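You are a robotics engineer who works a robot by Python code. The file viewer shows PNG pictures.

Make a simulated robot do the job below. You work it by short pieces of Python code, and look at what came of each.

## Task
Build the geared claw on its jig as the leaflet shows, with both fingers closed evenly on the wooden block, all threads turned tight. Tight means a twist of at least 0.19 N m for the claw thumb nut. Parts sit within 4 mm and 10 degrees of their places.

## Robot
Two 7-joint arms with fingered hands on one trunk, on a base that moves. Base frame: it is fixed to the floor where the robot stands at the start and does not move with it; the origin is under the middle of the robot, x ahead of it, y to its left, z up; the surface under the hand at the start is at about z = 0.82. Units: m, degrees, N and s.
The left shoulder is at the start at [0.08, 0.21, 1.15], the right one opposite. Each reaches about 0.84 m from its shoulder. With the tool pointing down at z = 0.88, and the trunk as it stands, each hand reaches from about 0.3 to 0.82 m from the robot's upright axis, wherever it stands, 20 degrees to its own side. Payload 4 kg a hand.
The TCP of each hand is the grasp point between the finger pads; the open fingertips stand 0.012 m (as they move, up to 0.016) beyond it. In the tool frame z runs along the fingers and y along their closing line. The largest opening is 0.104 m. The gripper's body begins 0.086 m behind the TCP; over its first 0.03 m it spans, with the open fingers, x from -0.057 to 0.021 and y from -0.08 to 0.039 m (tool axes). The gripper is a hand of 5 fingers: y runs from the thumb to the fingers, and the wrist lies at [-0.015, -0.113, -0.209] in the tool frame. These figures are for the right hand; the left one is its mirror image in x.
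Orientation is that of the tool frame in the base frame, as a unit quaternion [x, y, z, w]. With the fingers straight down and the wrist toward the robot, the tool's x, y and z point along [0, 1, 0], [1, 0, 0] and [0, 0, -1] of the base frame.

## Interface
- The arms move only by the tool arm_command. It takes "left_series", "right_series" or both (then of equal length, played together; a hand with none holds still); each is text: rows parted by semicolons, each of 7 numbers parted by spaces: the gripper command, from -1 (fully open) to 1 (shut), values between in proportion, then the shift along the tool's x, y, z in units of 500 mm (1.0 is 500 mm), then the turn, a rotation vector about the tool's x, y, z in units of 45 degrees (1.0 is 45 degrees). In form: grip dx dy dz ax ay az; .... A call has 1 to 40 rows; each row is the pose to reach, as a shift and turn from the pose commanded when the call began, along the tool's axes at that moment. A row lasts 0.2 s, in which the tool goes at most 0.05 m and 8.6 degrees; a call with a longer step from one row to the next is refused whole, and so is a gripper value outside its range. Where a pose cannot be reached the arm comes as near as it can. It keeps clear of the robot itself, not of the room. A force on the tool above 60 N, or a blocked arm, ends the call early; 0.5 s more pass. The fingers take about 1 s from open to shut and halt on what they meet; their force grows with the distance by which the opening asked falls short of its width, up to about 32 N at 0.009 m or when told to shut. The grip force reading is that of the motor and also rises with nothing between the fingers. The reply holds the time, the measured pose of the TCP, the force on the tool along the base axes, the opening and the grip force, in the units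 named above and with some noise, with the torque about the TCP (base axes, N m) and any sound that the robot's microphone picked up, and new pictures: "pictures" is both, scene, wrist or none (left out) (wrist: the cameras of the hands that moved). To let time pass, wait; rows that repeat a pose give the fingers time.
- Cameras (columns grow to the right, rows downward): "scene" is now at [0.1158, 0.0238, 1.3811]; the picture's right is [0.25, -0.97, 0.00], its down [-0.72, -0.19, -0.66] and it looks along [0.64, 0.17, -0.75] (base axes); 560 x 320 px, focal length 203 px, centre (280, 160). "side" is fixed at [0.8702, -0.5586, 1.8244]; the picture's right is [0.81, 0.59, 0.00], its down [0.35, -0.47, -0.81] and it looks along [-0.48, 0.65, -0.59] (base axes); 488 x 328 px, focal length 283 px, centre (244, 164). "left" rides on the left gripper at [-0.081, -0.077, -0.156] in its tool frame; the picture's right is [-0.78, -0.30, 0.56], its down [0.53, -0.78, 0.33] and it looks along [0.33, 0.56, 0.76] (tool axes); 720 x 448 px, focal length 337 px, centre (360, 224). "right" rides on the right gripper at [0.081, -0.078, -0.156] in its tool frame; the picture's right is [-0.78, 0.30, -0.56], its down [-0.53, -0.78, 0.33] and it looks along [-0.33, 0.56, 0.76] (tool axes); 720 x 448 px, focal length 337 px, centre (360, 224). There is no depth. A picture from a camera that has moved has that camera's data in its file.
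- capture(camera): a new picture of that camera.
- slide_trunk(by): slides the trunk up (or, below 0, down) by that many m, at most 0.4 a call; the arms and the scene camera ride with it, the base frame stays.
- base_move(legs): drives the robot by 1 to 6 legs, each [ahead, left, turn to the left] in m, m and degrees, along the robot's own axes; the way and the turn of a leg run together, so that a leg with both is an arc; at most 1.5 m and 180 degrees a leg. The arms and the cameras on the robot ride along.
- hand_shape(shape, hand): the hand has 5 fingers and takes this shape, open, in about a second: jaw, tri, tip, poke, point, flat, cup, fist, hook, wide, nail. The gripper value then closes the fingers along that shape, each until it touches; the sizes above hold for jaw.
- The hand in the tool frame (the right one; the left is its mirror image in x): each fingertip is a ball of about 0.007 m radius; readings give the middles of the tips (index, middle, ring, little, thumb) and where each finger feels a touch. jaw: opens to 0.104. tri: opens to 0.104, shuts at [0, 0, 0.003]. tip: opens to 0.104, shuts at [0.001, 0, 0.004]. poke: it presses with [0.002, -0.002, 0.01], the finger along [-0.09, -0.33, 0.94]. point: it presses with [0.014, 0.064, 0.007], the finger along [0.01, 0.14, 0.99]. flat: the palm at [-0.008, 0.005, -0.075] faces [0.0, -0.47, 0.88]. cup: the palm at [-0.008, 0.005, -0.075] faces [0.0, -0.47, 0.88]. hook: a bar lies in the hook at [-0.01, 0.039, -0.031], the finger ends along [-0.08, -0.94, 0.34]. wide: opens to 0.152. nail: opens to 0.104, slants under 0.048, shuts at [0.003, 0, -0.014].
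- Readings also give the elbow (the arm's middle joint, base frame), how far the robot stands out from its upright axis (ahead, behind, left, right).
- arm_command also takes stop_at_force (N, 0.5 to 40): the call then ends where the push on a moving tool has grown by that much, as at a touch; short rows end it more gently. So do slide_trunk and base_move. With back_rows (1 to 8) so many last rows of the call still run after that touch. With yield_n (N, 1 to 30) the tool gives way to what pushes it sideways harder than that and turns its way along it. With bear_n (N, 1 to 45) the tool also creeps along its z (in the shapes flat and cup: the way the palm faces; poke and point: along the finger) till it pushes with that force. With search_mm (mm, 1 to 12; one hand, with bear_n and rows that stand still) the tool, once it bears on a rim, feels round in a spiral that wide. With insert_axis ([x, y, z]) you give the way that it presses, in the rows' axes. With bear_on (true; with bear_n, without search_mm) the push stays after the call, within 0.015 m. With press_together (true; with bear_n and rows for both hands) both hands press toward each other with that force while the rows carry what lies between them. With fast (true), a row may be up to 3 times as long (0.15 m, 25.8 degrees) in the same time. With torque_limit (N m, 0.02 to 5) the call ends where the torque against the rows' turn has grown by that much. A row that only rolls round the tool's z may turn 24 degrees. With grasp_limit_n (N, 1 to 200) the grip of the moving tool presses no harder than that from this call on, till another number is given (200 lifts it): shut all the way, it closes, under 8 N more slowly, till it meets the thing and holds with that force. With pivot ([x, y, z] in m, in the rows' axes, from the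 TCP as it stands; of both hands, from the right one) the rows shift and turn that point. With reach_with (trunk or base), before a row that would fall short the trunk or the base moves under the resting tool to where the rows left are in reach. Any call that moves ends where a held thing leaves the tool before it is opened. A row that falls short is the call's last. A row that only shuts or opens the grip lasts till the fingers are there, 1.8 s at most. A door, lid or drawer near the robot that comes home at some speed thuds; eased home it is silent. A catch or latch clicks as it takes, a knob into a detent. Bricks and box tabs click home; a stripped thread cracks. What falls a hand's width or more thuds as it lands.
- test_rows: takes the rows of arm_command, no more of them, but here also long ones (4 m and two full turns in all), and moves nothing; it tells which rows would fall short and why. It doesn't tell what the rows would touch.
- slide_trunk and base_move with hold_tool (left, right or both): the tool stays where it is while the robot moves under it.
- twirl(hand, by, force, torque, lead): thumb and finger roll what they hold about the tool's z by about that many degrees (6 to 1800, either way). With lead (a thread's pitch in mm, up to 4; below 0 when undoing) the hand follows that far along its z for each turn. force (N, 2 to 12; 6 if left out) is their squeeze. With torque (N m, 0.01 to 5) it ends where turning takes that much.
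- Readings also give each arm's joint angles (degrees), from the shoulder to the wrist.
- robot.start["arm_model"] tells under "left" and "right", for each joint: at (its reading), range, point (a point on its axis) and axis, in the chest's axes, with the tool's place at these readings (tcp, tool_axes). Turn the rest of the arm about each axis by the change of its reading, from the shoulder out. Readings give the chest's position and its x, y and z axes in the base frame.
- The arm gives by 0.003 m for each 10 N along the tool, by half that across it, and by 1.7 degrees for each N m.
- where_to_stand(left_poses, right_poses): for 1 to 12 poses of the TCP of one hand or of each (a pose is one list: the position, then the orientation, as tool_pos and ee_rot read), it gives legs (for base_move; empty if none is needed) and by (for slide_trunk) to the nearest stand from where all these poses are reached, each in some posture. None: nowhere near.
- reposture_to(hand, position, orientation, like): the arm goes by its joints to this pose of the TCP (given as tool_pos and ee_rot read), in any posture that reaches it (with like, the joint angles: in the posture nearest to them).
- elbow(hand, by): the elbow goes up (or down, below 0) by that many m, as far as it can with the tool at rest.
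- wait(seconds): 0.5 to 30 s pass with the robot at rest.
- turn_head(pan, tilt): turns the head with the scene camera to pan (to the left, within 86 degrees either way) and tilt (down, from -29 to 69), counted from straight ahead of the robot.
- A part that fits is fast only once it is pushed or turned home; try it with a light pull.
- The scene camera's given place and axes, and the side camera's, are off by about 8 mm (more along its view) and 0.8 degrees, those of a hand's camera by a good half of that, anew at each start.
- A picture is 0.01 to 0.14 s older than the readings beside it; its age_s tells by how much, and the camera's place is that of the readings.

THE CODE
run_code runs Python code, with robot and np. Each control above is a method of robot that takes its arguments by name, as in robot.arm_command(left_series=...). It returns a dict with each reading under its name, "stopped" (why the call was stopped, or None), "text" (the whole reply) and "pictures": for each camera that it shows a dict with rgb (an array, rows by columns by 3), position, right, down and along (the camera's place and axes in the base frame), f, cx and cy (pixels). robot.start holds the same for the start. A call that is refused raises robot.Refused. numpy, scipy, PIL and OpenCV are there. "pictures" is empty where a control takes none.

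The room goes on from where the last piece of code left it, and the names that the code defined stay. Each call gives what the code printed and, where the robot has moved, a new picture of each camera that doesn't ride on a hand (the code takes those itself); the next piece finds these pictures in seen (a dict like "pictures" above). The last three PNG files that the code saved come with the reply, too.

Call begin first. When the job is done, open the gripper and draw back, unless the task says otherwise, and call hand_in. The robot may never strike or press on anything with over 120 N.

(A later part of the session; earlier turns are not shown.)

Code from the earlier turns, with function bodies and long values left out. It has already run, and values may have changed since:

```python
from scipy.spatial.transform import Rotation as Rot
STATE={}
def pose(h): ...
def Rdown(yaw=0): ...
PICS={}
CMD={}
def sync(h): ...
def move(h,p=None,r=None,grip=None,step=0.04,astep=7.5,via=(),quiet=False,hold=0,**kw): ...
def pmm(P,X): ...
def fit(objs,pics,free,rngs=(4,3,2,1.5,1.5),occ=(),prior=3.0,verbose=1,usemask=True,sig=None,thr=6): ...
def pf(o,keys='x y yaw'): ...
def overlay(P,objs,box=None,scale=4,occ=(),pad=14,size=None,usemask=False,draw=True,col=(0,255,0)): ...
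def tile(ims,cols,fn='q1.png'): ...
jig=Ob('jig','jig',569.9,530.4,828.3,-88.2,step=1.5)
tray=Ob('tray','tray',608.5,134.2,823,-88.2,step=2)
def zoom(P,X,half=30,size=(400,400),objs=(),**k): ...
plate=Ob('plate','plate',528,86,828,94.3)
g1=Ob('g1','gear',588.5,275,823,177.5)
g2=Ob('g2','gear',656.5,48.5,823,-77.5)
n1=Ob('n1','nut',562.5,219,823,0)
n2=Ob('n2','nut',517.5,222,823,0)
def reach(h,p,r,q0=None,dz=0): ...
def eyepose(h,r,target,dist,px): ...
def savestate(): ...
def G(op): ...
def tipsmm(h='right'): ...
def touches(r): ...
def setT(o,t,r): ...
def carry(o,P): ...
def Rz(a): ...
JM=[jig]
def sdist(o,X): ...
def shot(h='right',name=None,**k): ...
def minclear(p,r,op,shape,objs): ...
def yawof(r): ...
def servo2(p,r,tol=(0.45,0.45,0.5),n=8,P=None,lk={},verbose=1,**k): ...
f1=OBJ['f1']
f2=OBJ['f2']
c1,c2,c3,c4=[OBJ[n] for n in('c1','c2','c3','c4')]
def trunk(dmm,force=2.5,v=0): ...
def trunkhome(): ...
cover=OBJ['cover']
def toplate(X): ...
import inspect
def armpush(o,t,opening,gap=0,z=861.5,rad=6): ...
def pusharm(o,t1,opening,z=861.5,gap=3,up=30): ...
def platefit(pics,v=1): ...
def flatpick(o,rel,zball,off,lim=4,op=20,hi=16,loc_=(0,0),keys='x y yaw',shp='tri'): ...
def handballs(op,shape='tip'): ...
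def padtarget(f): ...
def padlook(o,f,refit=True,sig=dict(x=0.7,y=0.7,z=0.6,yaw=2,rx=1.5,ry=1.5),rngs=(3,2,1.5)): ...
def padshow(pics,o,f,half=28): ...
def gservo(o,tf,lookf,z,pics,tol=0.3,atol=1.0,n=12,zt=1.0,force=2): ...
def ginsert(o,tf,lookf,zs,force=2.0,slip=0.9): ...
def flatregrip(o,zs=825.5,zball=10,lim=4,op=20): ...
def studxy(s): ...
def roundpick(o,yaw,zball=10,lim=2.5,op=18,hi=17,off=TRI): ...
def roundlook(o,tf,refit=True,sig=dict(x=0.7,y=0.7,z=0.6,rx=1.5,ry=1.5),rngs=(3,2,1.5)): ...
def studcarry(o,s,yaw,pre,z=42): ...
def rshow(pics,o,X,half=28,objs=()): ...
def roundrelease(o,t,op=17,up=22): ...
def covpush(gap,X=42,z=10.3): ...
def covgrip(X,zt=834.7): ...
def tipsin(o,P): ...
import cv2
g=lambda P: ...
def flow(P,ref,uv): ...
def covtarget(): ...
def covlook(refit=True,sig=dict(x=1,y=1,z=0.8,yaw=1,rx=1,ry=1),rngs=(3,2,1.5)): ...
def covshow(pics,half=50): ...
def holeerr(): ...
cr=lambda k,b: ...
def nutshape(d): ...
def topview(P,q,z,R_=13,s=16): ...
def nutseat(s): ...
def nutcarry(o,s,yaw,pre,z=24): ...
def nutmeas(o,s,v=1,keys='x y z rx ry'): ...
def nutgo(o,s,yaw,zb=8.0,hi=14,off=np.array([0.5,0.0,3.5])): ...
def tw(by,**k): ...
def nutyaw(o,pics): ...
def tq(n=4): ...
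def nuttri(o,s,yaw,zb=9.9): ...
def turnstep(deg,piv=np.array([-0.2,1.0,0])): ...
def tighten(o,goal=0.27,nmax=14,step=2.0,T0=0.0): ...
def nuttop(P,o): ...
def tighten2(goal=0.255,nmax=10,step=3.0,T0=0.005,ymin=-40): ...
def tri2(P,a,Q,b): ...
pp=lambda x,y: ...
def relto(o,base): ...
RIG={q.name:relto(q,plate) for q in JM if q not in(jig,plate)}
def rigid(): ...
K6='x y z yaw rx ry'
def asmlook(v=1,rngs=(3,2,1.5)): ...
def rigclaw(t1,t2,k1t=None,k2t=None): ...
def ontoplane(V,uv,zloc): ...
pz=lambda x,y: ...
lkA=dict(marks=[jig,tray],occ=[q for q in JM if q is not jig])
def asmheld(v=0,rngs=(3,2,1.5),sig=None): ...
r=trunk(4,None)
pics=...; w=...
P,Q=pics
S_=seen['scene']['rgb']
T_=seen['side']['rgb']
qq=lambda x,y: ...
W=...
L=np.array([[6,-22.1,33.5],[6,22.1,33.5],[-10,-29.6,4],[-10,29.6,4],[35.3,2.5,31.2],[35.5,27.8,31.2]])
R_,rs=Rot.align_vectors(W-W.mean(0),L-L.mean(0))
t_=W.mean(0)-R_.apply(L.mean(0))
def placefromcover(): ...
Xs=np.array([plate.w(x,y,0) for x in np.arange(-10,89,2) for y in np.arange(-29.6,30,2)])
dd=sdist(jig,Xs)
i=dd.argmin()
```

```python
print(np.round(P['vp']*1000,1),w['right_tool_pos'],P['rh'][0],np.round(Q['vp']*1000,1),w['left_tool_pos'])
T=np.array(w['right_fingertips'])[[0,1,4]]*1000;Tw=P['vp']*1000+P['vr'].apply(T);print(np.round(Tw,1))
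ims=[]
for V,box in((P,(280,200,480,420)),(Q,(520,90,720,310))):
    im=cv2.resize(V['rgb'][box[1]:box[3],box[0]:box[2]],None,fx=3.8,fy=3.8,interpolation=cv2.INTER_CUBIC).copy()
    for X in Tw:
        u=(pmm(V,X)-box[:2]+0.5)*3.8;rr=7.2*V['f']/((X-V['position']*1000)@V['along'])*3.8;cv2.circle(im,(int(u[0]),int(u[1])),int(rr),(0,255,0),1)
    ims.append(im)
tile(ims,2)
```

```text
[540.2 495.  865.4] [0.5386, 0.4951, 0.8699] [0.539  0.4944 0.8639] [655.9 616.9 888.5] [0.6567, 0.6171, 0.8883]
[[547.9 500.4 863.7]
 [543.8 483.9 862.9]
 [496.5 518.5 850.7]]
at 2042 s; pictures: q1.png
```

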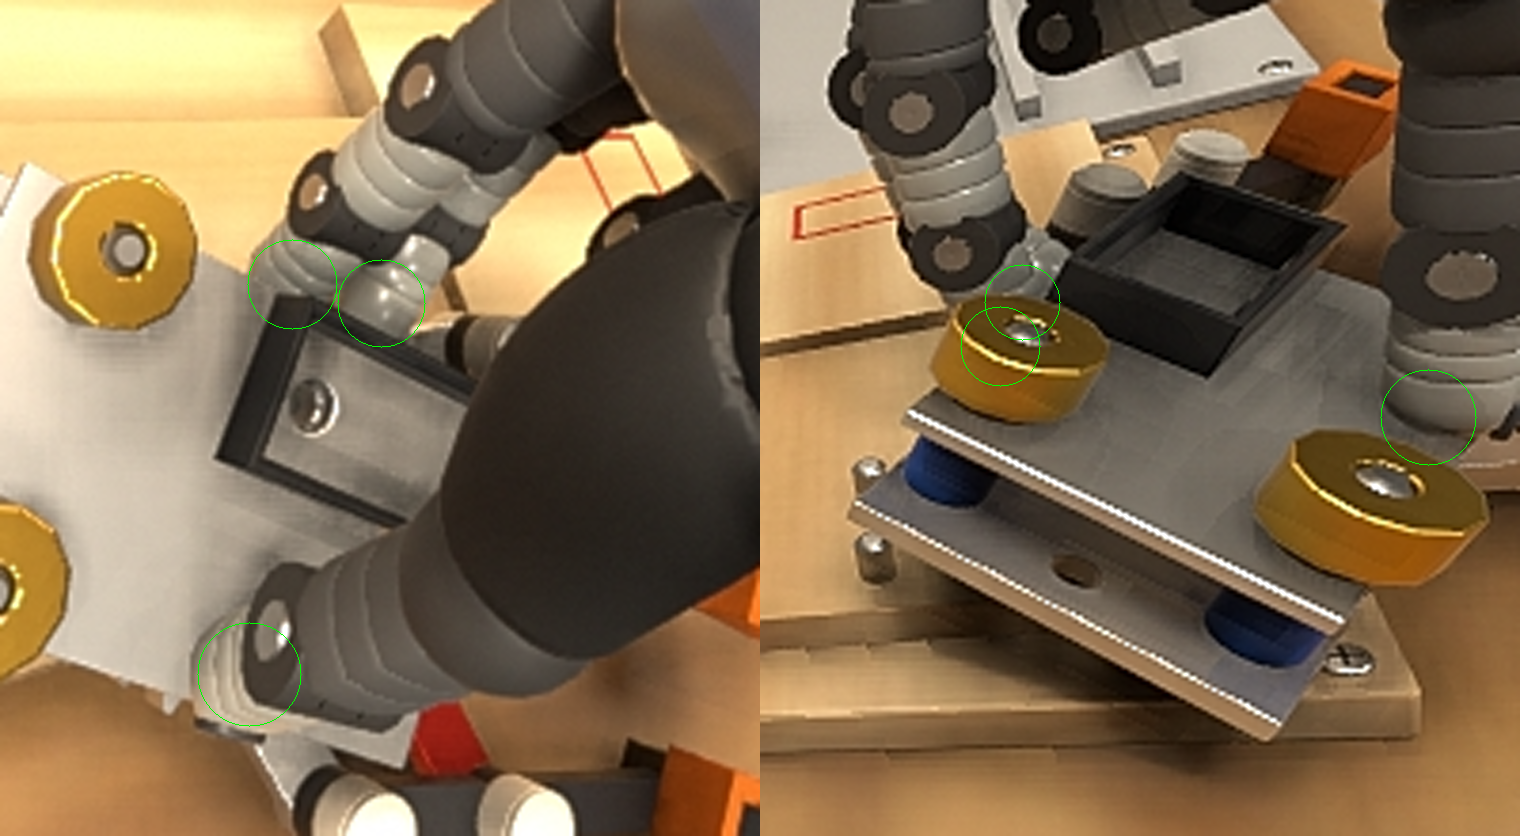

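```python
def refresh(t=0.5):
    w=robot.wait(seconds=t);STATE.update({k_:v_ for k_,v_ in w.items() if k_.startswith(('left','right'))});return w
def asm(rngs=(4,3,2,1.5),w=None):
    w=refresh();mv=[q for q in JM if q is not jig]
    P=shot(marks=[jig,tray],occ=mv,verbose=0);Q=shot('left',marks=[jig,tray],occ=mv,verbose=0)
    res=fit([cover],[P,Q],pf(cover,K6),occ=[n1,n2],thr=4,rngs=rngs,verbose=0);placefromcover()
    print('plate',np.round([plate.v[k] for k in K6.split()],1),'fit',res[0],round(float(res[1]),2),'F',w['right_mean force'],'T',w['right_ft_torque'],'gf',w['right_grasp_force'],'vp-meas',np.round(P['vp']*1000-np.array(w['right_tool_pos'])*1000,1),'\n   tips',tipsmm(),'in plate',tipsin(plate,P),touches(w))
    return [P,Q]
def asmshow(pics,half=100,fn='q1.png'): tile([zoom(V,plate.w(45,0,10),half,(780,700),objs=[cover,plate],occ=JM,usemask=True) for V in pics],2,fn)
pics=asm()
r=robot.arm_command(right_series='1 0 0 0 0 0 0;1 0 0 0 0 0 0;1 0 0 0 0 0 0',grasp_limit_n=8);print(r.get('stopped'))
pics=asm((6,4,3,2,1.5));asmshow(pics)
```

```text
plate [ 541.4  552.9  848.4 -115.1   -2.2  -27.4] fit 799 0.22 F [-3.13, -0.74, 11.81] T [0.29, 0.67, 0.09] gf 20.8 vp-meas [ 0.2 -0.1  0.1] 
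   tips [[7.8, 2.2, 3.5], [-8.2, 6.3, 3.0], [-5.5, -50.2, 3.3]] in plate [[41.8, 32.0, 14.9], [58.1, 34.2, 15.8], [47.9, -20.1, 28.2]] ['right_touch: [[0.0047, 0.0036, 0.0065], [-0.0041, 0.0047, 0.0097], -, -, -]']
None
plate [ 541.6  553.   847.6 -115.1   -1.5  -26. ] fit 811 0.18 F [-3.23, -1.45, 12.72] T [0.31, 0.71, 0.16] gf 8.2 vp-meas [0.3 0.2 0.3] 
   tips [[7.9, 2.5, 3.8], [-9.0, 6.1, 3.0], [-5.3, -50.5, 3.0]] in plate [[42.0, 32.8, 16.3], [59.1, 34.5, 17.7], [48.0, -20.0, 28.9]] []
at 2044 s; pictures: scene, side, q1.png
```

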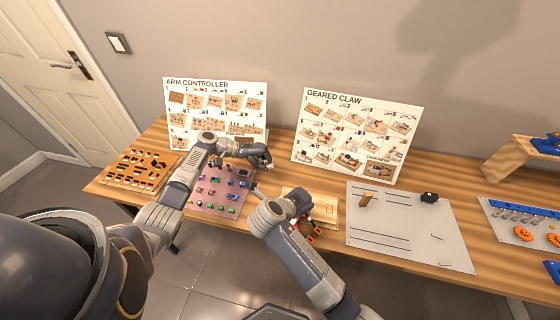

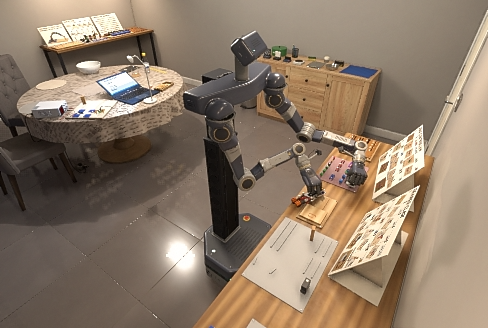

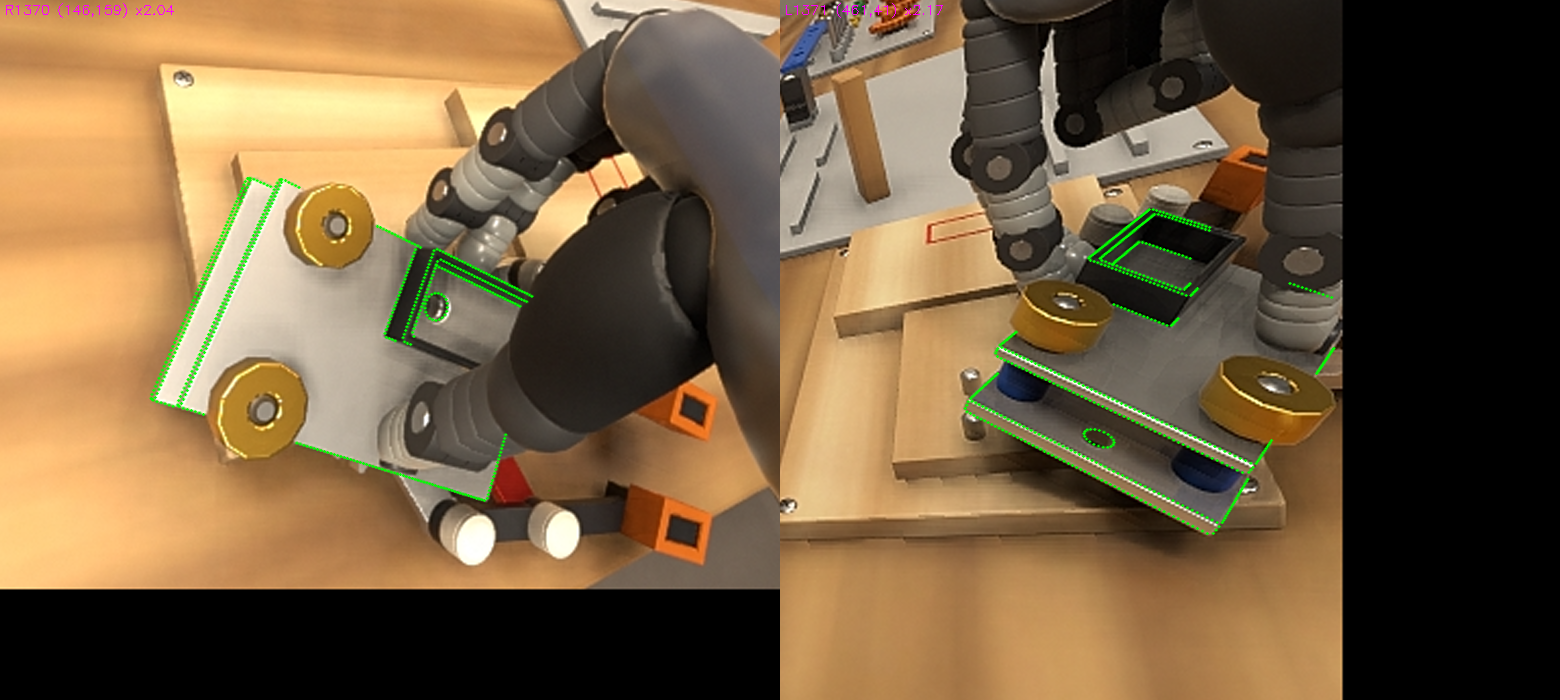

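```python
print(np.round(CMD['right'][0]*1000,1),np.round(pose('right')[0]*1000,1))
def rawmove(dp=(0,0,0),dr=None,piv=None,n=2,**k):
    """small move of the commanded pose (base axes, mm), keeping the grip shut"""
    p,r=CMD['right'];dp=np.array(dp,float)/1000;dr=dr or Rot.identity()
    p2=(p if piv is None else np.array(piv)/1000+dr.apply(p-np.array(piv)/1000))+dp
    return move('right',p2,dr*r,step=0.0015,astep=1.5,quiet=True,hold=1,**k)
for i in range(3):
    r=rawmove((0,0,1.5));w=refresh();print(w['right_mean force'],r.get('stopped'),tipsmm())
    if w['right_mean force'][2]<3: break
pics=asm((6,4,3,2,1.5));asmshow(pics)
```

```text
[539.4 495.7 863. ] [537.5 495.9 870.7]
R t=2045 p=[0.5392 0.496  0.8707] yaw=-33.0 z=[ 0.239  0.012 -0.971] F=[-1.2, -0.6, 1.2] T=[0.09, 0.08, 0.06] op=0.0280 gf=0.1 STOP: stopped in row 2 (right hand): the held thing left the tool; the commanded pose is now the measured one
Traceback (most recent call last):
  File "code325", line 9, in <module>
    r=rawmove((0,0,1.5));w=refresh();print(w['right_mean force'],r.get('stopped'),tipsmm())
  File "code325", line 7, in rawmove
    return move('right',p2,dr*r,step=0.0015,astep=1.5,quiet=True,hold=1,**k)
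  File "code74", line 7, in cmd
    if r.get('stopped') and 'left the tool' in r['stopped']: raise RuntimeError('lost the part')
                                                             ^^^^^^^^^^^^^^^^^^^^^^^^^^^^^^^^^^^
RuntimeError: lost the part
at 2045 s; pictures: scene, side
```

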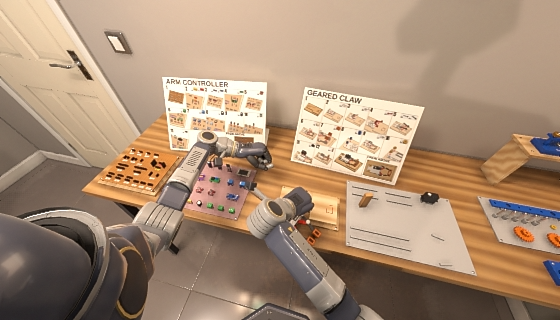

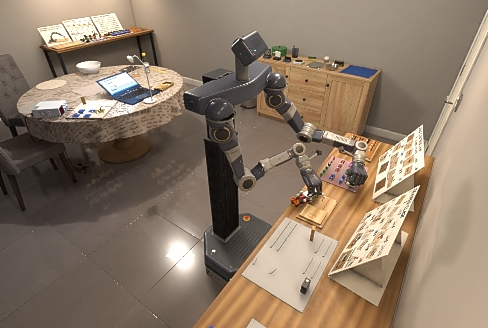

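```python
w=refresh();sync('right');print(w['right_fingertips'],w['right_opening'],w['right_grasp_force'],w['right_mean force'],touches(w),w['right_tool_pos'])
mv=[q for q in JM if q is not jig]
P=shot(marks=[jig,tray],occ=mv);Q=shot('left',marks=[jig,tray],occ=mv,verbose=0)
tile([cv2.resize(P['rgb'],(1440,896),interpolation=cv2.INTER_CUBIC)],1,'q1.png')
tile([overlay(Q,[],(420,30,720,320),size=(1050,1015))],1,'q2.png')
```

```text
[[0.0098, -0.0002, 0.0031], [-0.0086, -0.002, 0.002], [-0.0258, -0.0071, -0.0618], [-0.0361, -0.0073, -0.0668], [0.0019, 0.0031, 0.0001]] 0.0001 7.9 [-1.63, -0.05, 4.37] [] [0.5401, 0.4955, 0.8688]
loc R1372: edges 450 (0.17) pts 345 (0.19) tool=[539.84 495.93 868.76] sd=[0.16 0.1  0.29] | -meas [-0.3  0.4 -0. ] [-0.01  0.09  0.07] | -cmd [-0.3  0.4 -0. ] [-0.01  0.09  0.07]
at 2048 s; pictures: scene, side, q1.png, q2.png
```

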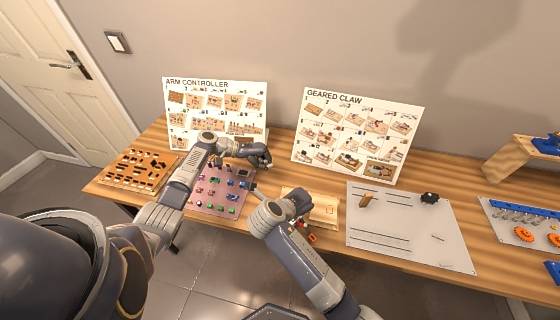

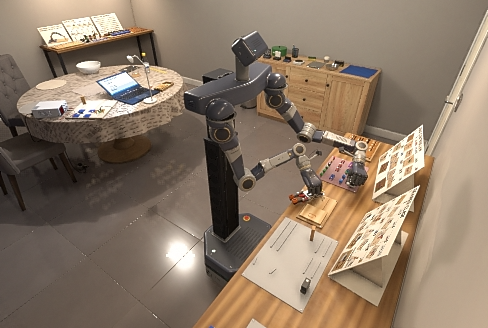

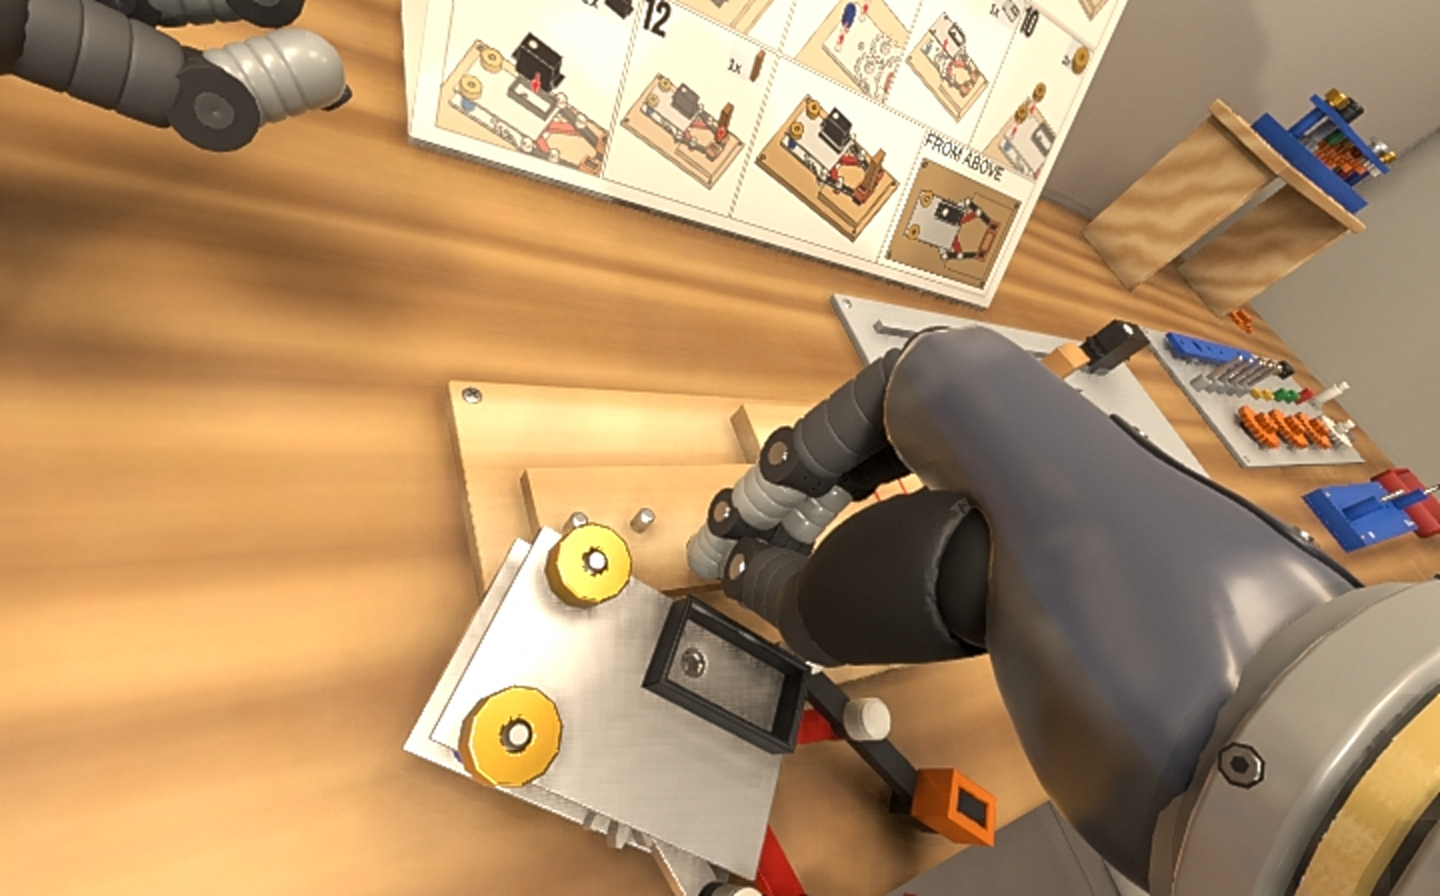

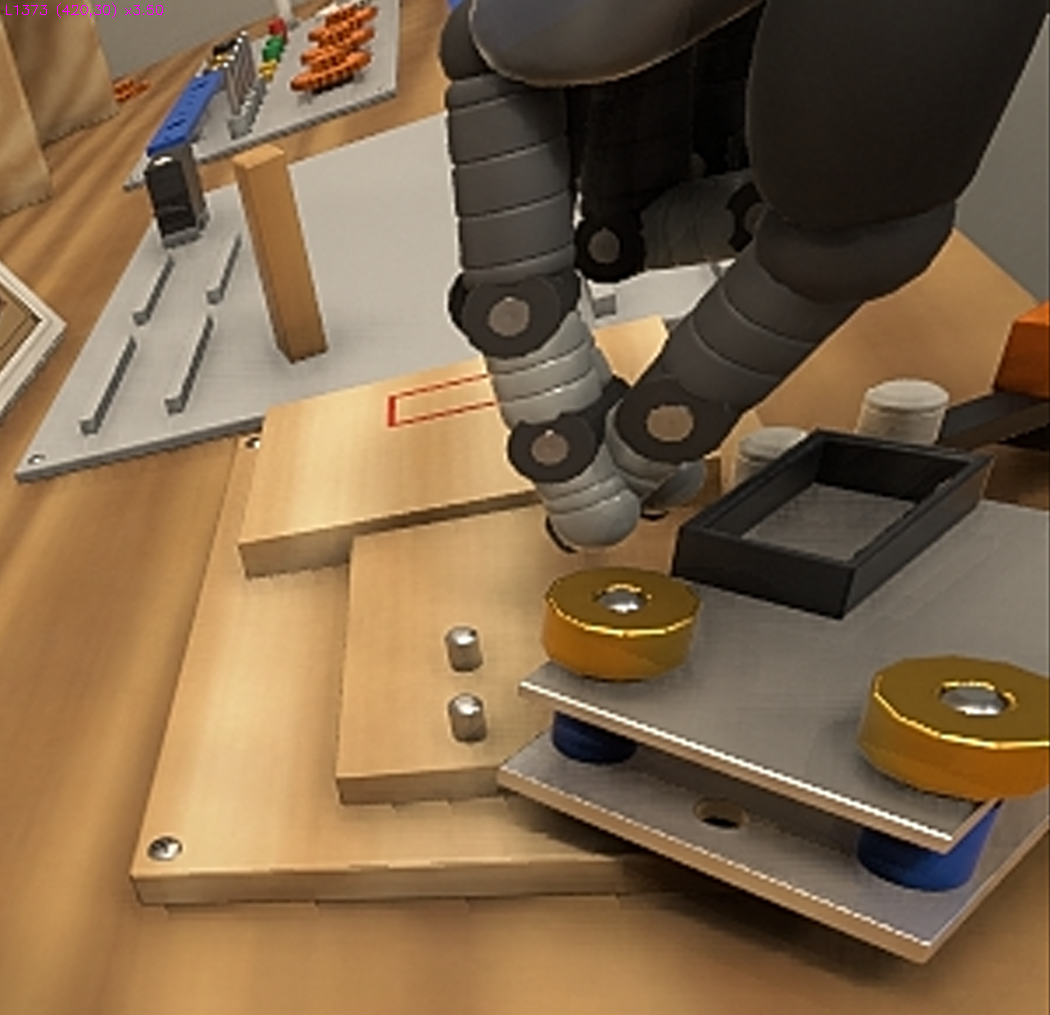

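```python
w=refresh();print(w['right_mean force'],w['right_ft_torque'])
r=robot.slide_trunk(by=0.012,stop_at_force=3);print(r.get('stopped'),r['right_force']);w=refresh();sync('right');sync('left');print(w['right_mean force'])
move('right',CMD['right'][0]+[0,0,0.04],step=0.008,hold=1,quiet=True)
r=move('right',grip=-1,hold=5,grasp_limit_n=200,quiet=True);print(tipsmm())
print(trunkhome())
W=np.array([tri2(P,pp(517,735),Q,qq(972,698)),tri2(P,pp(597,561),Q,qq(622,600)),tri2(P,pp(405,747),Q,qq(930,945)),tri2(P,pp(518,540),Q,qq(500,767)),tri2(P,pp(655,690),Q,qq(850,572)),tri2(P,pp(690,597),Q,qq(680,530))])
R_,rs=Rot.align_vectors(W-W.mean(0),L-L.mean(0));t_=W.mean(0)-R_.apply(L.mean(0));print(rs)
setT(plate,t_,R_);rigid();fit([cover],[P,Q],pf(cover,K6),occ=[n1,n2],thr=4,rngs=(5,4,3,2,1.5));placefromcover()
move('right',[0.50,0.45,0.925],Rdown(-10),step=0.015,hold=1,quiet=True)
pics=asm()
print('plate corners',[np.round(plate.w(x,y,0),1).tolist() for x in(-10,88) for y in(-29.6,29.6)],'CoM',np.round(plate.w(46,0,12),1))
tile([cv2.resize(pics[0]['rgb'],(1440,896),interpolation=cv2.INTER_CUBIC)],1,'q1.png');asmshow(pics,110,'q2.png')
```

```text
[0.04, 0.13, 0.21] [0.0, -0.01, 0.02]
None [-0.4, 0.4, 0.5]
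[0.11, 0.02, 0.07]
[[8.7, 58.3, 3.5], [-9.2, 59.1, 3.8], [-0.2, -60.2, 0.8]]
-13.00000000000001
1.0353995875501296
n=1057 med=0.26 | cover.x=529.64(0.04) cover.y=553.70(0.05) cover.z=853.32(0.07) cover.yaw=-123.38(0.05) cover.rx=0.09(0.08) cover.ry=-11.69(0.13)
plate [ 535.9  559.2  836.2 -121.8    0.9  -11.8] fit 1251 0.24 F [-0.4, -0.15, 0.05] T [0.02, 0.01, 0.03] gf 0.1 vp-meas [-0.1 -0.1  0.4] 
   tips [[8.4, 59.4, 3.2], [-9.2, 59.1, 3.8], [-0.2, -60.2, 0.8]] in plate [[71.7, 93.0, 82.6], [88.1, 99.3, 82.9], [122.9, -12.4, 108.2]] []
plate corners [[516.4, 583.4, 832.5], [565.7, 552.1, 842.3], [465.9, 500.2, 820.7], [515.3, 468.9, 830.5]] CoM [509.8 520.  842.4]
at 2065 s; pictures: scene, side, q1.png, q2.png
```

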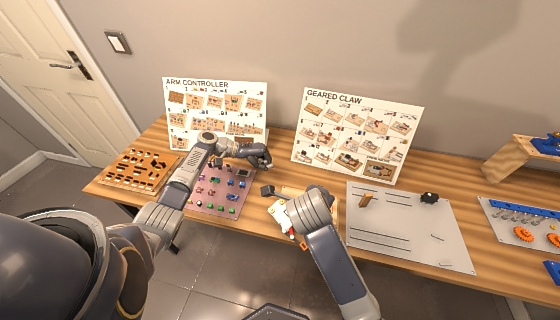

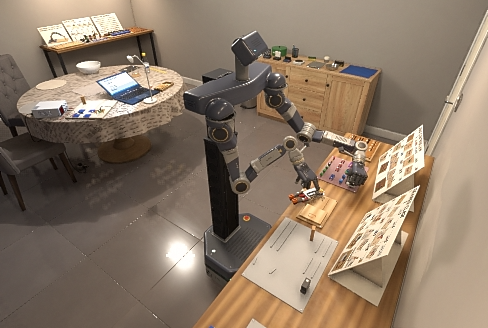

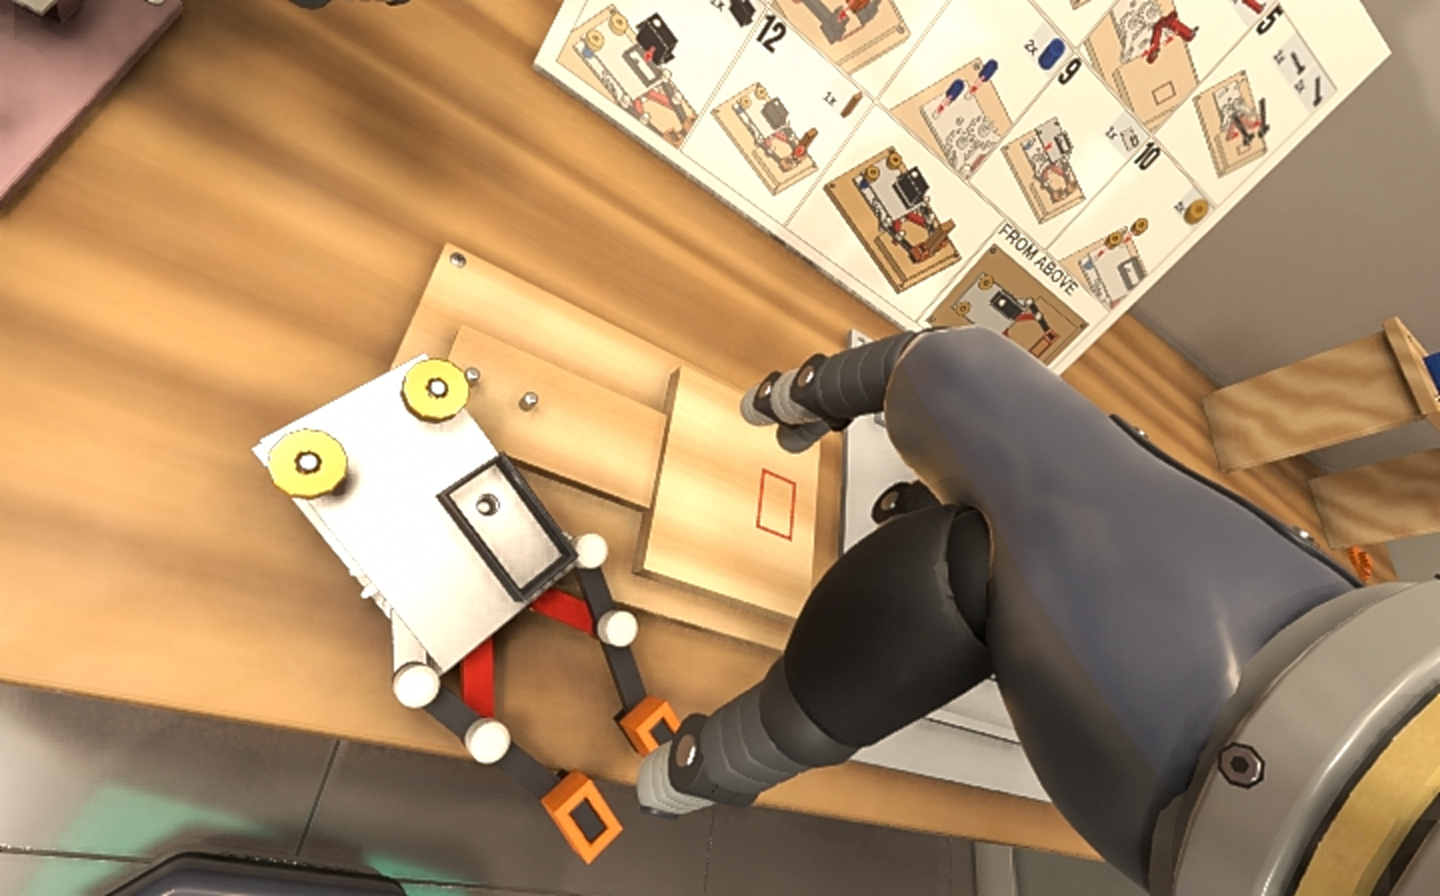

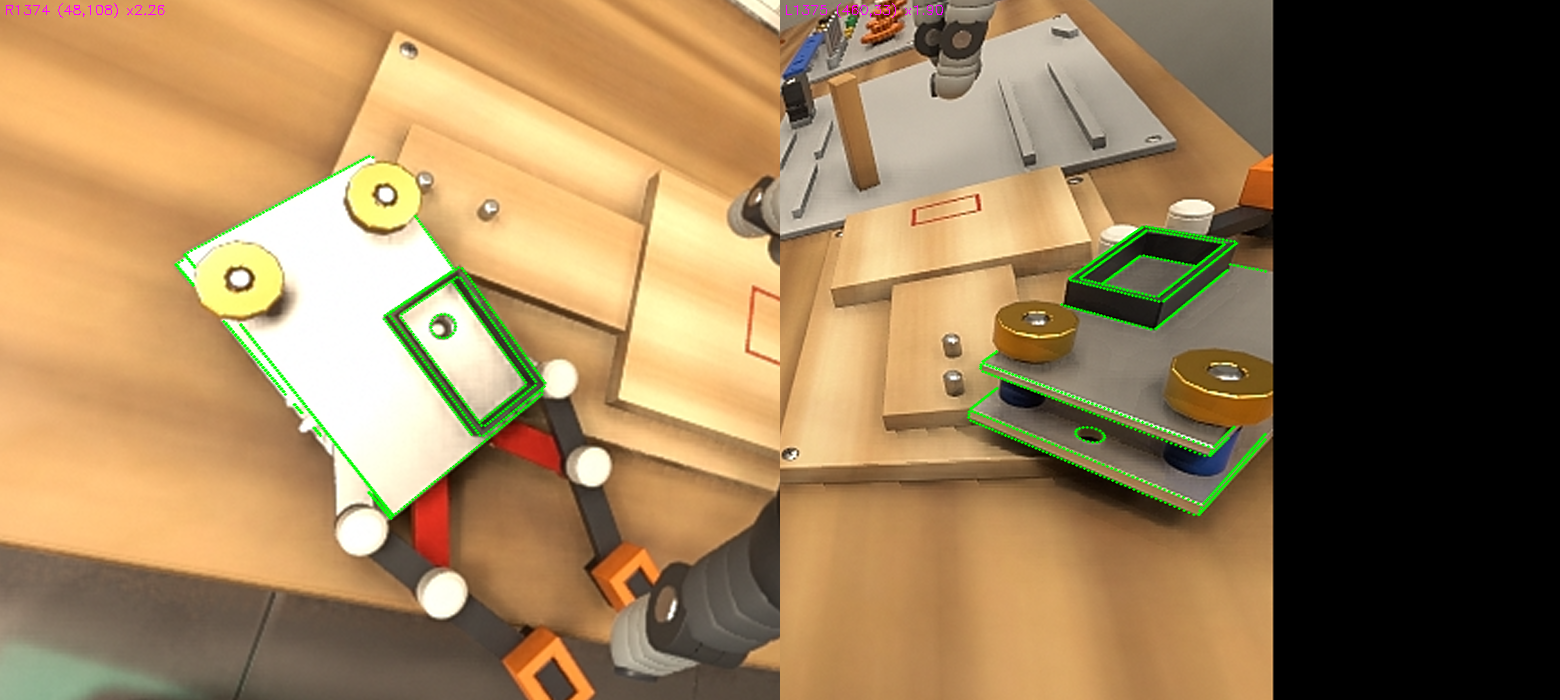

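```python
savestate()
tile([overlay(PICS[n],[],(230,160,490,420),size=(520,520)) for n in('R1360','R1362','R1364')]+[overlay(PICS[n],[],(480,70,720,310),size=(520,520)) for n in('L1361','L1363','L1365')],3)
```

```text
at 2065 s; pictures: q1.png
```

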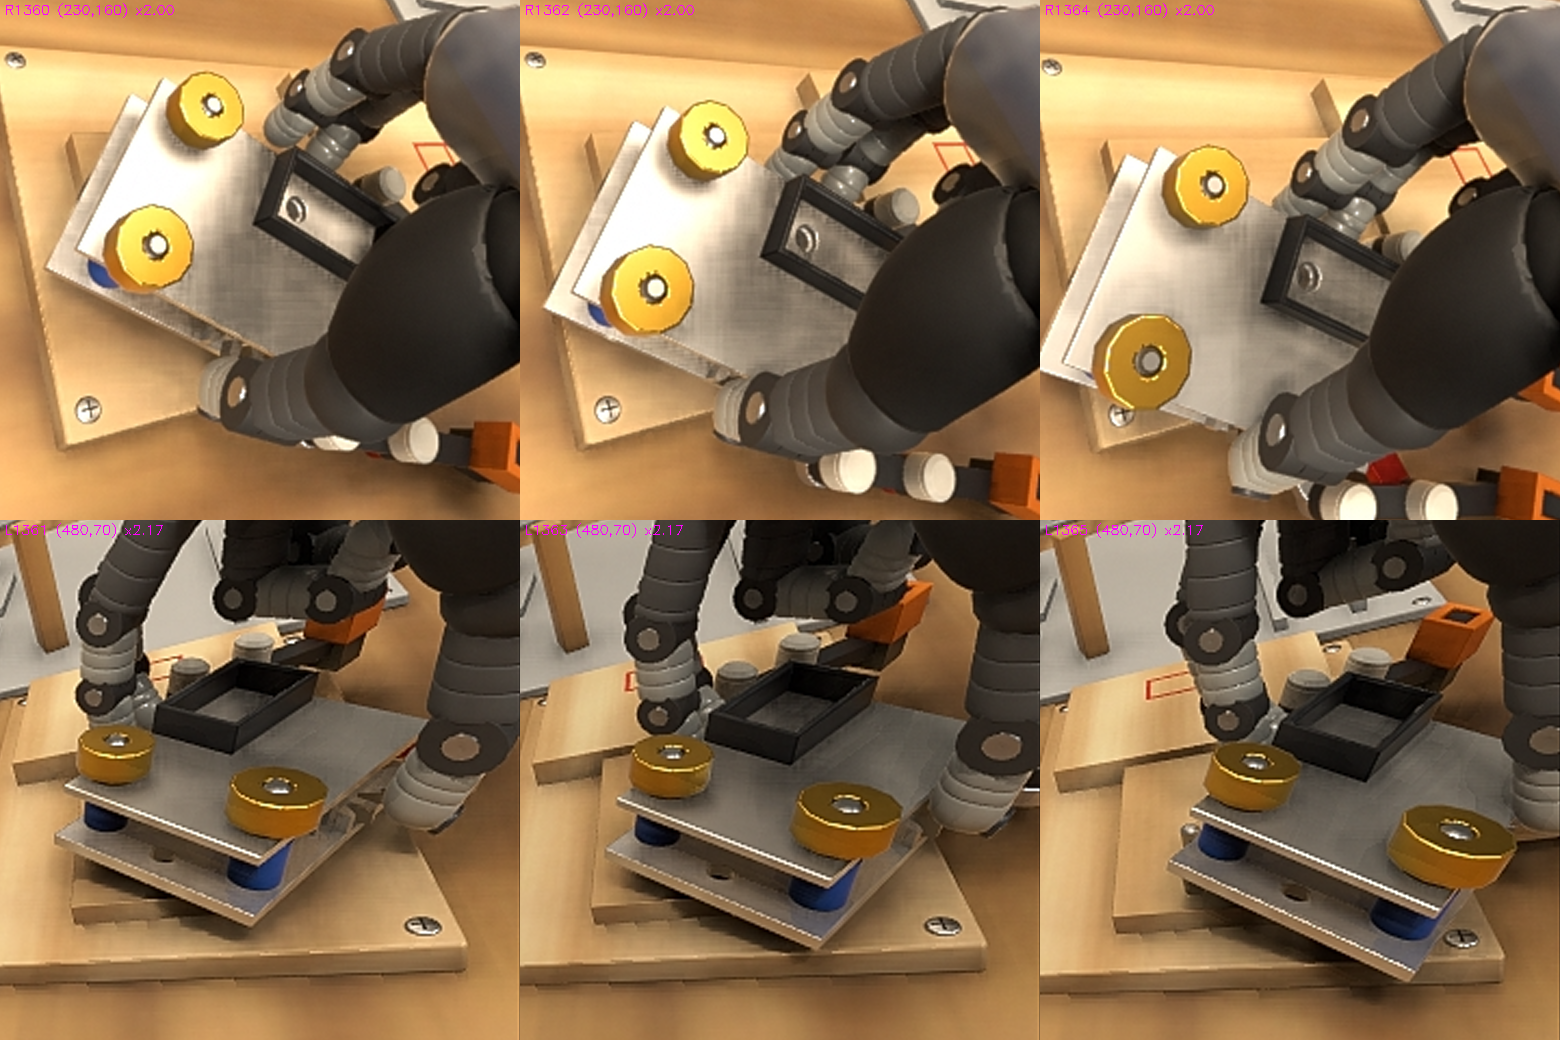

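```python
V=pics[0];an={}
for nme,uv in(('c3',(417,686)),('c1',(488,741)),('c4',(592,550)),('c2',(619,628))):
    X=ontoplane(V,pp(*uv),27.5);pv={'c3':(48,-15),'c4':(48,15),'c1':(78,-8),'c2':(78,8)}[nme];an[nme]=abs(np.degrees(np.arctan2(X[1]-pv[1],X[0]-pv[0])))
print(an);rigclaw(an['c3'],an['c4'],an['c1'],an['c2'])
Ra=Rot.from_matrix(cover.T()[1]);za=Ra.apply([0,0,1]);rg=Ra*Rdown(90)*Rot.from_euler('x',-3.5,degrees=True)
pg=cover.w(41,-41.5,1.1)-rg.apply([0,-41.6,3.0])
print(np.round(pg,1),yawof(rg),[(q.name,float(minclear(pg,rg,68,'tri',[q])[0]),float(minclear(pg,rg,55,'tri',[q])[0])) for q in(jig,plate,g1,g2,c3,c4,n1,n2)],reach('right',pg/1000,rg),np.round(pg+rg.apply([81,-78,-156])))
sync('right')
move('right',(pg+za*60)/1000,rg,step=0.015,astep=6,quiet=True,grip=G(69))
move('right',(pg+za*28)/1000,rg,step=0.008,hold=1,quiet=True)
P=servo2(pg+za*22,rg,tol=(0.8,0.8,1.0),lk=lkA,step=0.004)
pics=asm((2,1.5));pg=cover.w(41,-41.5,1.1)-rg.apply([0,-41.6,3.0])
r=move('right',CMD['right'][0]-za*0.014,step=0.003,stop_at_force=2.5,hold=1,quiet=True);print(touches(r))
P=servo2(pg+za*6,rg,tol=(0.7,0.7,0.8),lk=lkA,step=0.003)
P=servo2(pg,rg,tol=(0.6,0.6,0.5),P=P,lk=lkA,step=0.002)
pics=asm((2,1.5));print('tips in cover',tipsin(cover,pics[0]))
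tile([zoom(V,cover.w(35,0,0),65,(780,700),objs=[cover],occ=JM,usemask=True) for V in pics],2)
```

```text
{'c3': np.float64(36.07628448841813), 'c1': np.float64(38.78678532771894), 'c4': np.float64(26.486537036452198), 'c2': np.float64(23.627146382607165)}
[506.2 519.6 855.2] -34.30469810727802 [('jig', 15.2, 14.6), ('plate', 12.1, 9.0), ('g1', 6.0, 2.4), ('g2', 10.3, 7.2), ('c3', 21.2, 20.7), ('c4', 15.9, 14.9), ('n1', 21.5, 18.4), ('n2', 27.4, 24.6)] 22 [448. 635. 997.]
servo2 1 err [ 0.19 -0.17  0.72] [0.29 0.36 0.02] F [0.1, -1.4, 0.4]
plate [ 535.8  559.   835.9 -121.8    0.8  -11.7] fit 1172 0.28 F [-0.07, -0.15, -0.08] T [0.04, -0.03, 0.01] gf 0.1 vp-meas [-0.7  1.  -1.4] 
   tips [[9.3, 42.2, 4.3], [-9.1, 40.6, 4.2], [0.6, -43.2, 2.9]] in plate [[38.2, 42.3, 46.1], [56.5, 40.2, 46.3], [44.6, -43.2, 42.5]] []
[]
servo2 1 err [ 0.08 -0.7  -0.35] [-0.11  0.01 -0.03] F [-0.2, 0.2, -0.2]
servo2 1 err [0.08 0.31 0.47] [-0.07  0.11  0.  ] F [0.5, -0.5, -1.0]
plate [ 535.8  558.9  835.8 -121.8    0.7  -11.7] fit 1102 0.25 F [-0.08, 0.25, -0.21] T [0.03, 0.02, 0.0] gf 0.0 vp-meas [-0.6  0.3  0.1] 
   tips [[9.3, 42.2, 4.3], [-9.1, 40.6, 4.2], [0.6, -43.2, 2.9]] in plate [[38.1, 42.0, 24.1], [56.4, 40.0, 24.3], [44.6, -43.5, 20.0]] []
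tips in cover [[31.3, 42.2, 5.3], [49.7, 40.6, 5.3], [40.0, -43.1, 1.6]]
at 2075 s; pictures: scene, side, q1.png
```

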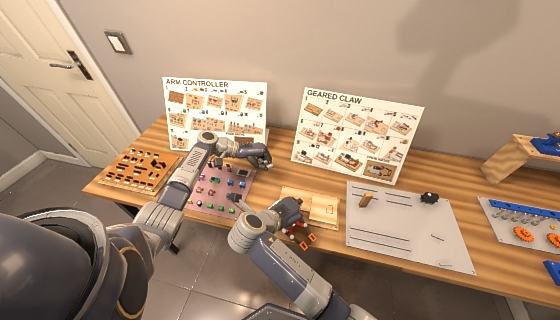

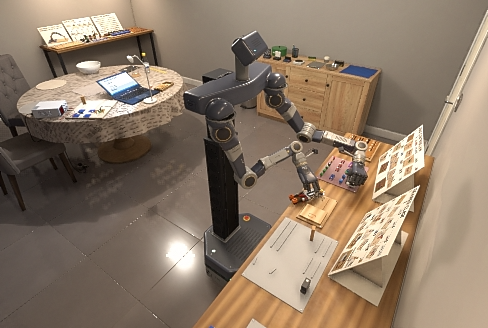

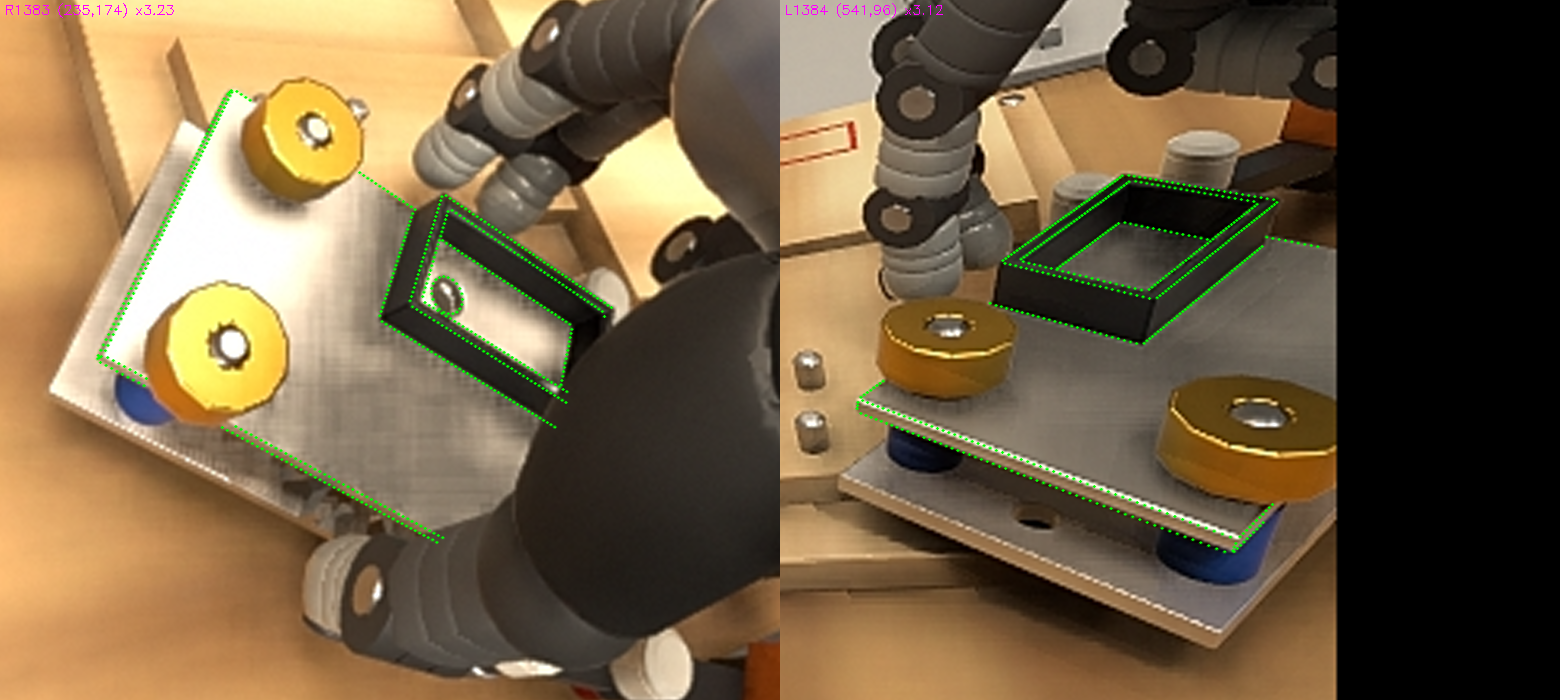

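```python
pg=cover.w(42.8,-41.7,0.9)-rg.apply([0,-41.6,3.0])
P=servo2(pg,rg,tol=(0.6,0.6,0.5),P=pics[0],lk=lkA,step=0.002)
r=move('right',grip=G(61),hold=1,quiet=True)
pics=asm((2,1.5));tp=np.array(tipsin(cover,pics[0]));print('tips in cover',tp.tolist())
if abs(tp[2,2]-1.0)<1.2 and tp[0,0]>31 and abs(tp[2,1]+38.5)<2:
    r=robot.arm_command(right_series='1 0 0 0 0 0 0',grasp_limit_n=15);print(r['right_opening'],r['right_grasp_force'],r['right_fingertips'],touches(r),r['right_force'],r['clock'] if 'clock' in r else '')
    ft=np.array(r['right_fingertips'])*1000
    if r['right_grasp_force']<8 or ft[4,1]<-40:
        print('no squeeze - reopening');r=move('right',grip=G(69),hold=1,quiet=True)
    else: r=move('right',grip=1,hold=1,quiet=True)
    pics=asm((4,3,2,1.5));print('tips in cover',tipsin(cover,pics[0]))
tile([zoom(V,cover.w(35,0,0),65,(780,700),objs=[cover],occ=JM,usemask=True) for V in pics],2)
```

```text
servo2 1 err [-0.25 -0.52 -0.38] [-0.09  0.08 -0.01] F [-0.4, 0.0, -1.0]
plate [ 536.2  558.5  836.  -121.7    0.9  -11.5] fit 1107 0.26 F [-0.11, 0.48, 0.09] T [0.01, 0.02, 0.0] gf 0.2 vp-meas [-0.2  1.7  1.3] 
   tips [[9.5, 36.9, 5.0], [-8.9, 36.4, 4.6], [-0.2, -37.8, 2.7]] in plate [[40.3, 35.8, 22.3], [58.7, 34.8, 22.9], [48.1, -39.1, 19.4]] []
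tips in cover [[33.7, 36.1, 3.6], [52.1, 35.6, 3.9], [43.4, -38.6, 1.0]]
0.0491 0.0 [[0.009, 0.0291, 0.0039], [-0.0093, 0.0277, 0.0043], [-0.0247, -0.0084, -0.0552], [-0.0366, -0.0081, -0.0619], [0.0, -0.0361, 0.0029]] ['right_touch: [-, -, -, -, [0.0004, -0.0348, 0.0027]]'] [-0.4, -0.3, 1.9] 2078.5
no squeeze - reopening
plate [ 534.7  558.4  836.2 -121.6    1.6  -10.5] fit 757 0.38 F [-0.59, 0.28, 0.08] T [0.03, -0.02, 0.01] gf 0.1 vp-meas [-1.2  1.1  1.4] 
   tips [[9.3, 41.8, 4.2], [-8.6, 41.7, 4.4], [-0.2, -44.1, 2.9]] in plate [[39.8, 41.2, 23.8], [57.7, 40.6, 23.8], [47.1, -44.7, 17.3]] []
tips in cover [[33.1, 41.4, 5.0], [51.0, 41.3, 4.8], [42.5, -44.3, -1.1]]
at 2080 s; pictures: scene, side, q1.png
```

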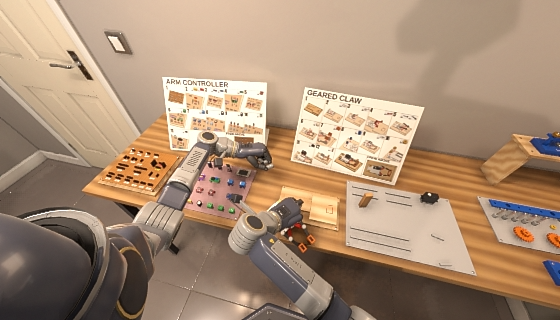

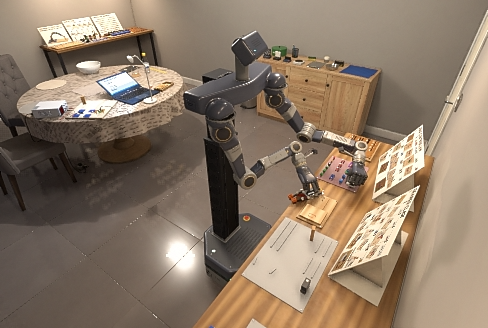

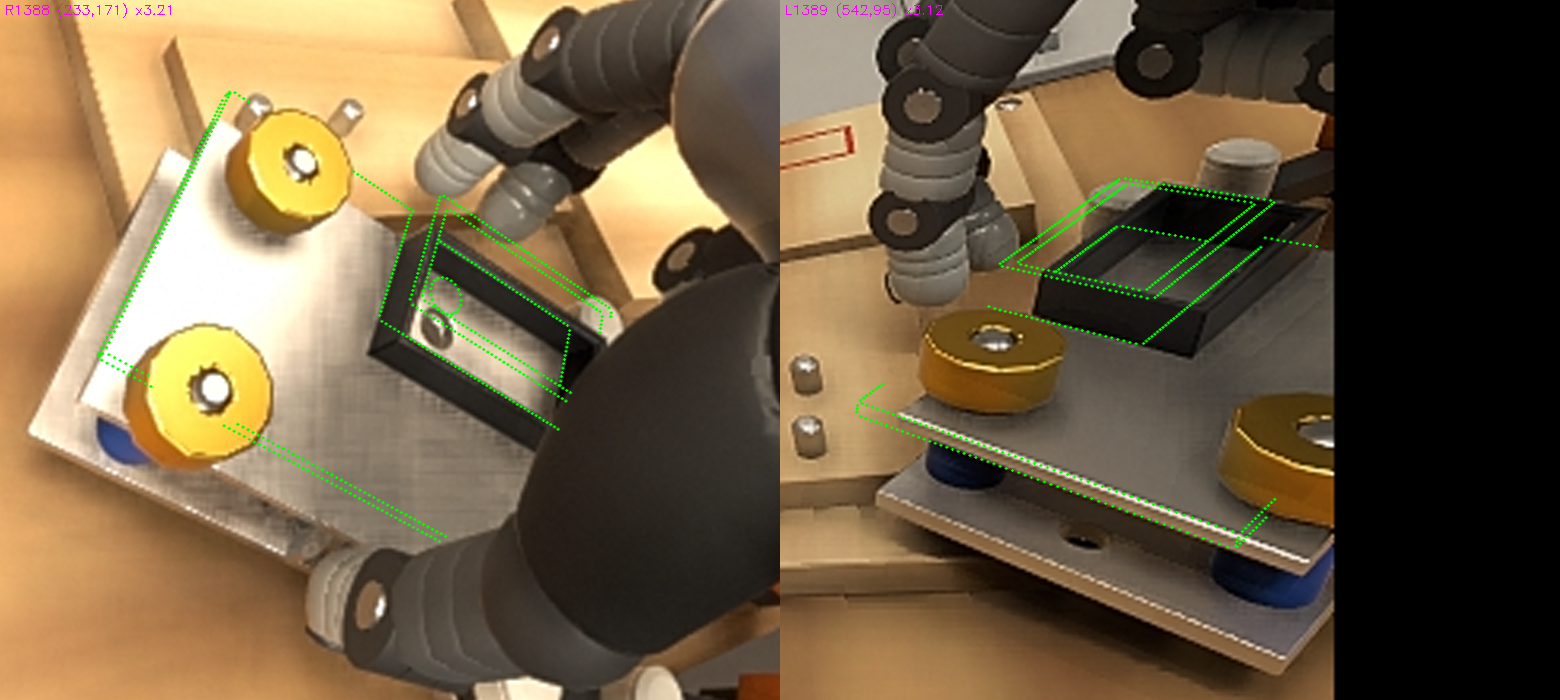

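```python
t,Rm=cover.T();setT(cover,t+Rm@np.array([0,-7.0,0]),Ra);placefromcover()
sync('left');pl,rl=CMD['left'];cam=pl+rl.apply([-0.081,-0.077,-0.156]);print(np.round(cam*1000),np.round(pl*1000))
dR=Rz(-14);pl2=cam+dR.apply(pl-cam)+[-0.0,0.03,0.0];print(np.round(pl2*1000),reach('left',pl2,dR*rl))
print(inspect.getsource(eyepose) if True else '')
pics=asm((5,4,3,2,1.5));print('tips in cover',tipsin(cover,pics[0]))
tile([zoom(pics[0],cover.w(43,-30,0),25,(780,700),objs=[cover,plate,g1],occ=JM,usemask=True),zoom(pics[0],cover.w(35,0,0),65,(780,700),objs=[cover,plate],occ=JM,usemask=True)],2)
```

```text
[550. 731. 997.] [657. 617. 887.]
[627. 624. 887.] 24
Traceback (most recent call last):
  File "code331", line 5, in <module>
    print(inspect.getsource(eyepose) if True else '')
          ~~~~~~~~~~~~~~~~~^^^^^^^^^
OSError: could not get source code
at 2080 s; pictures: none, as the robot has not moved
```

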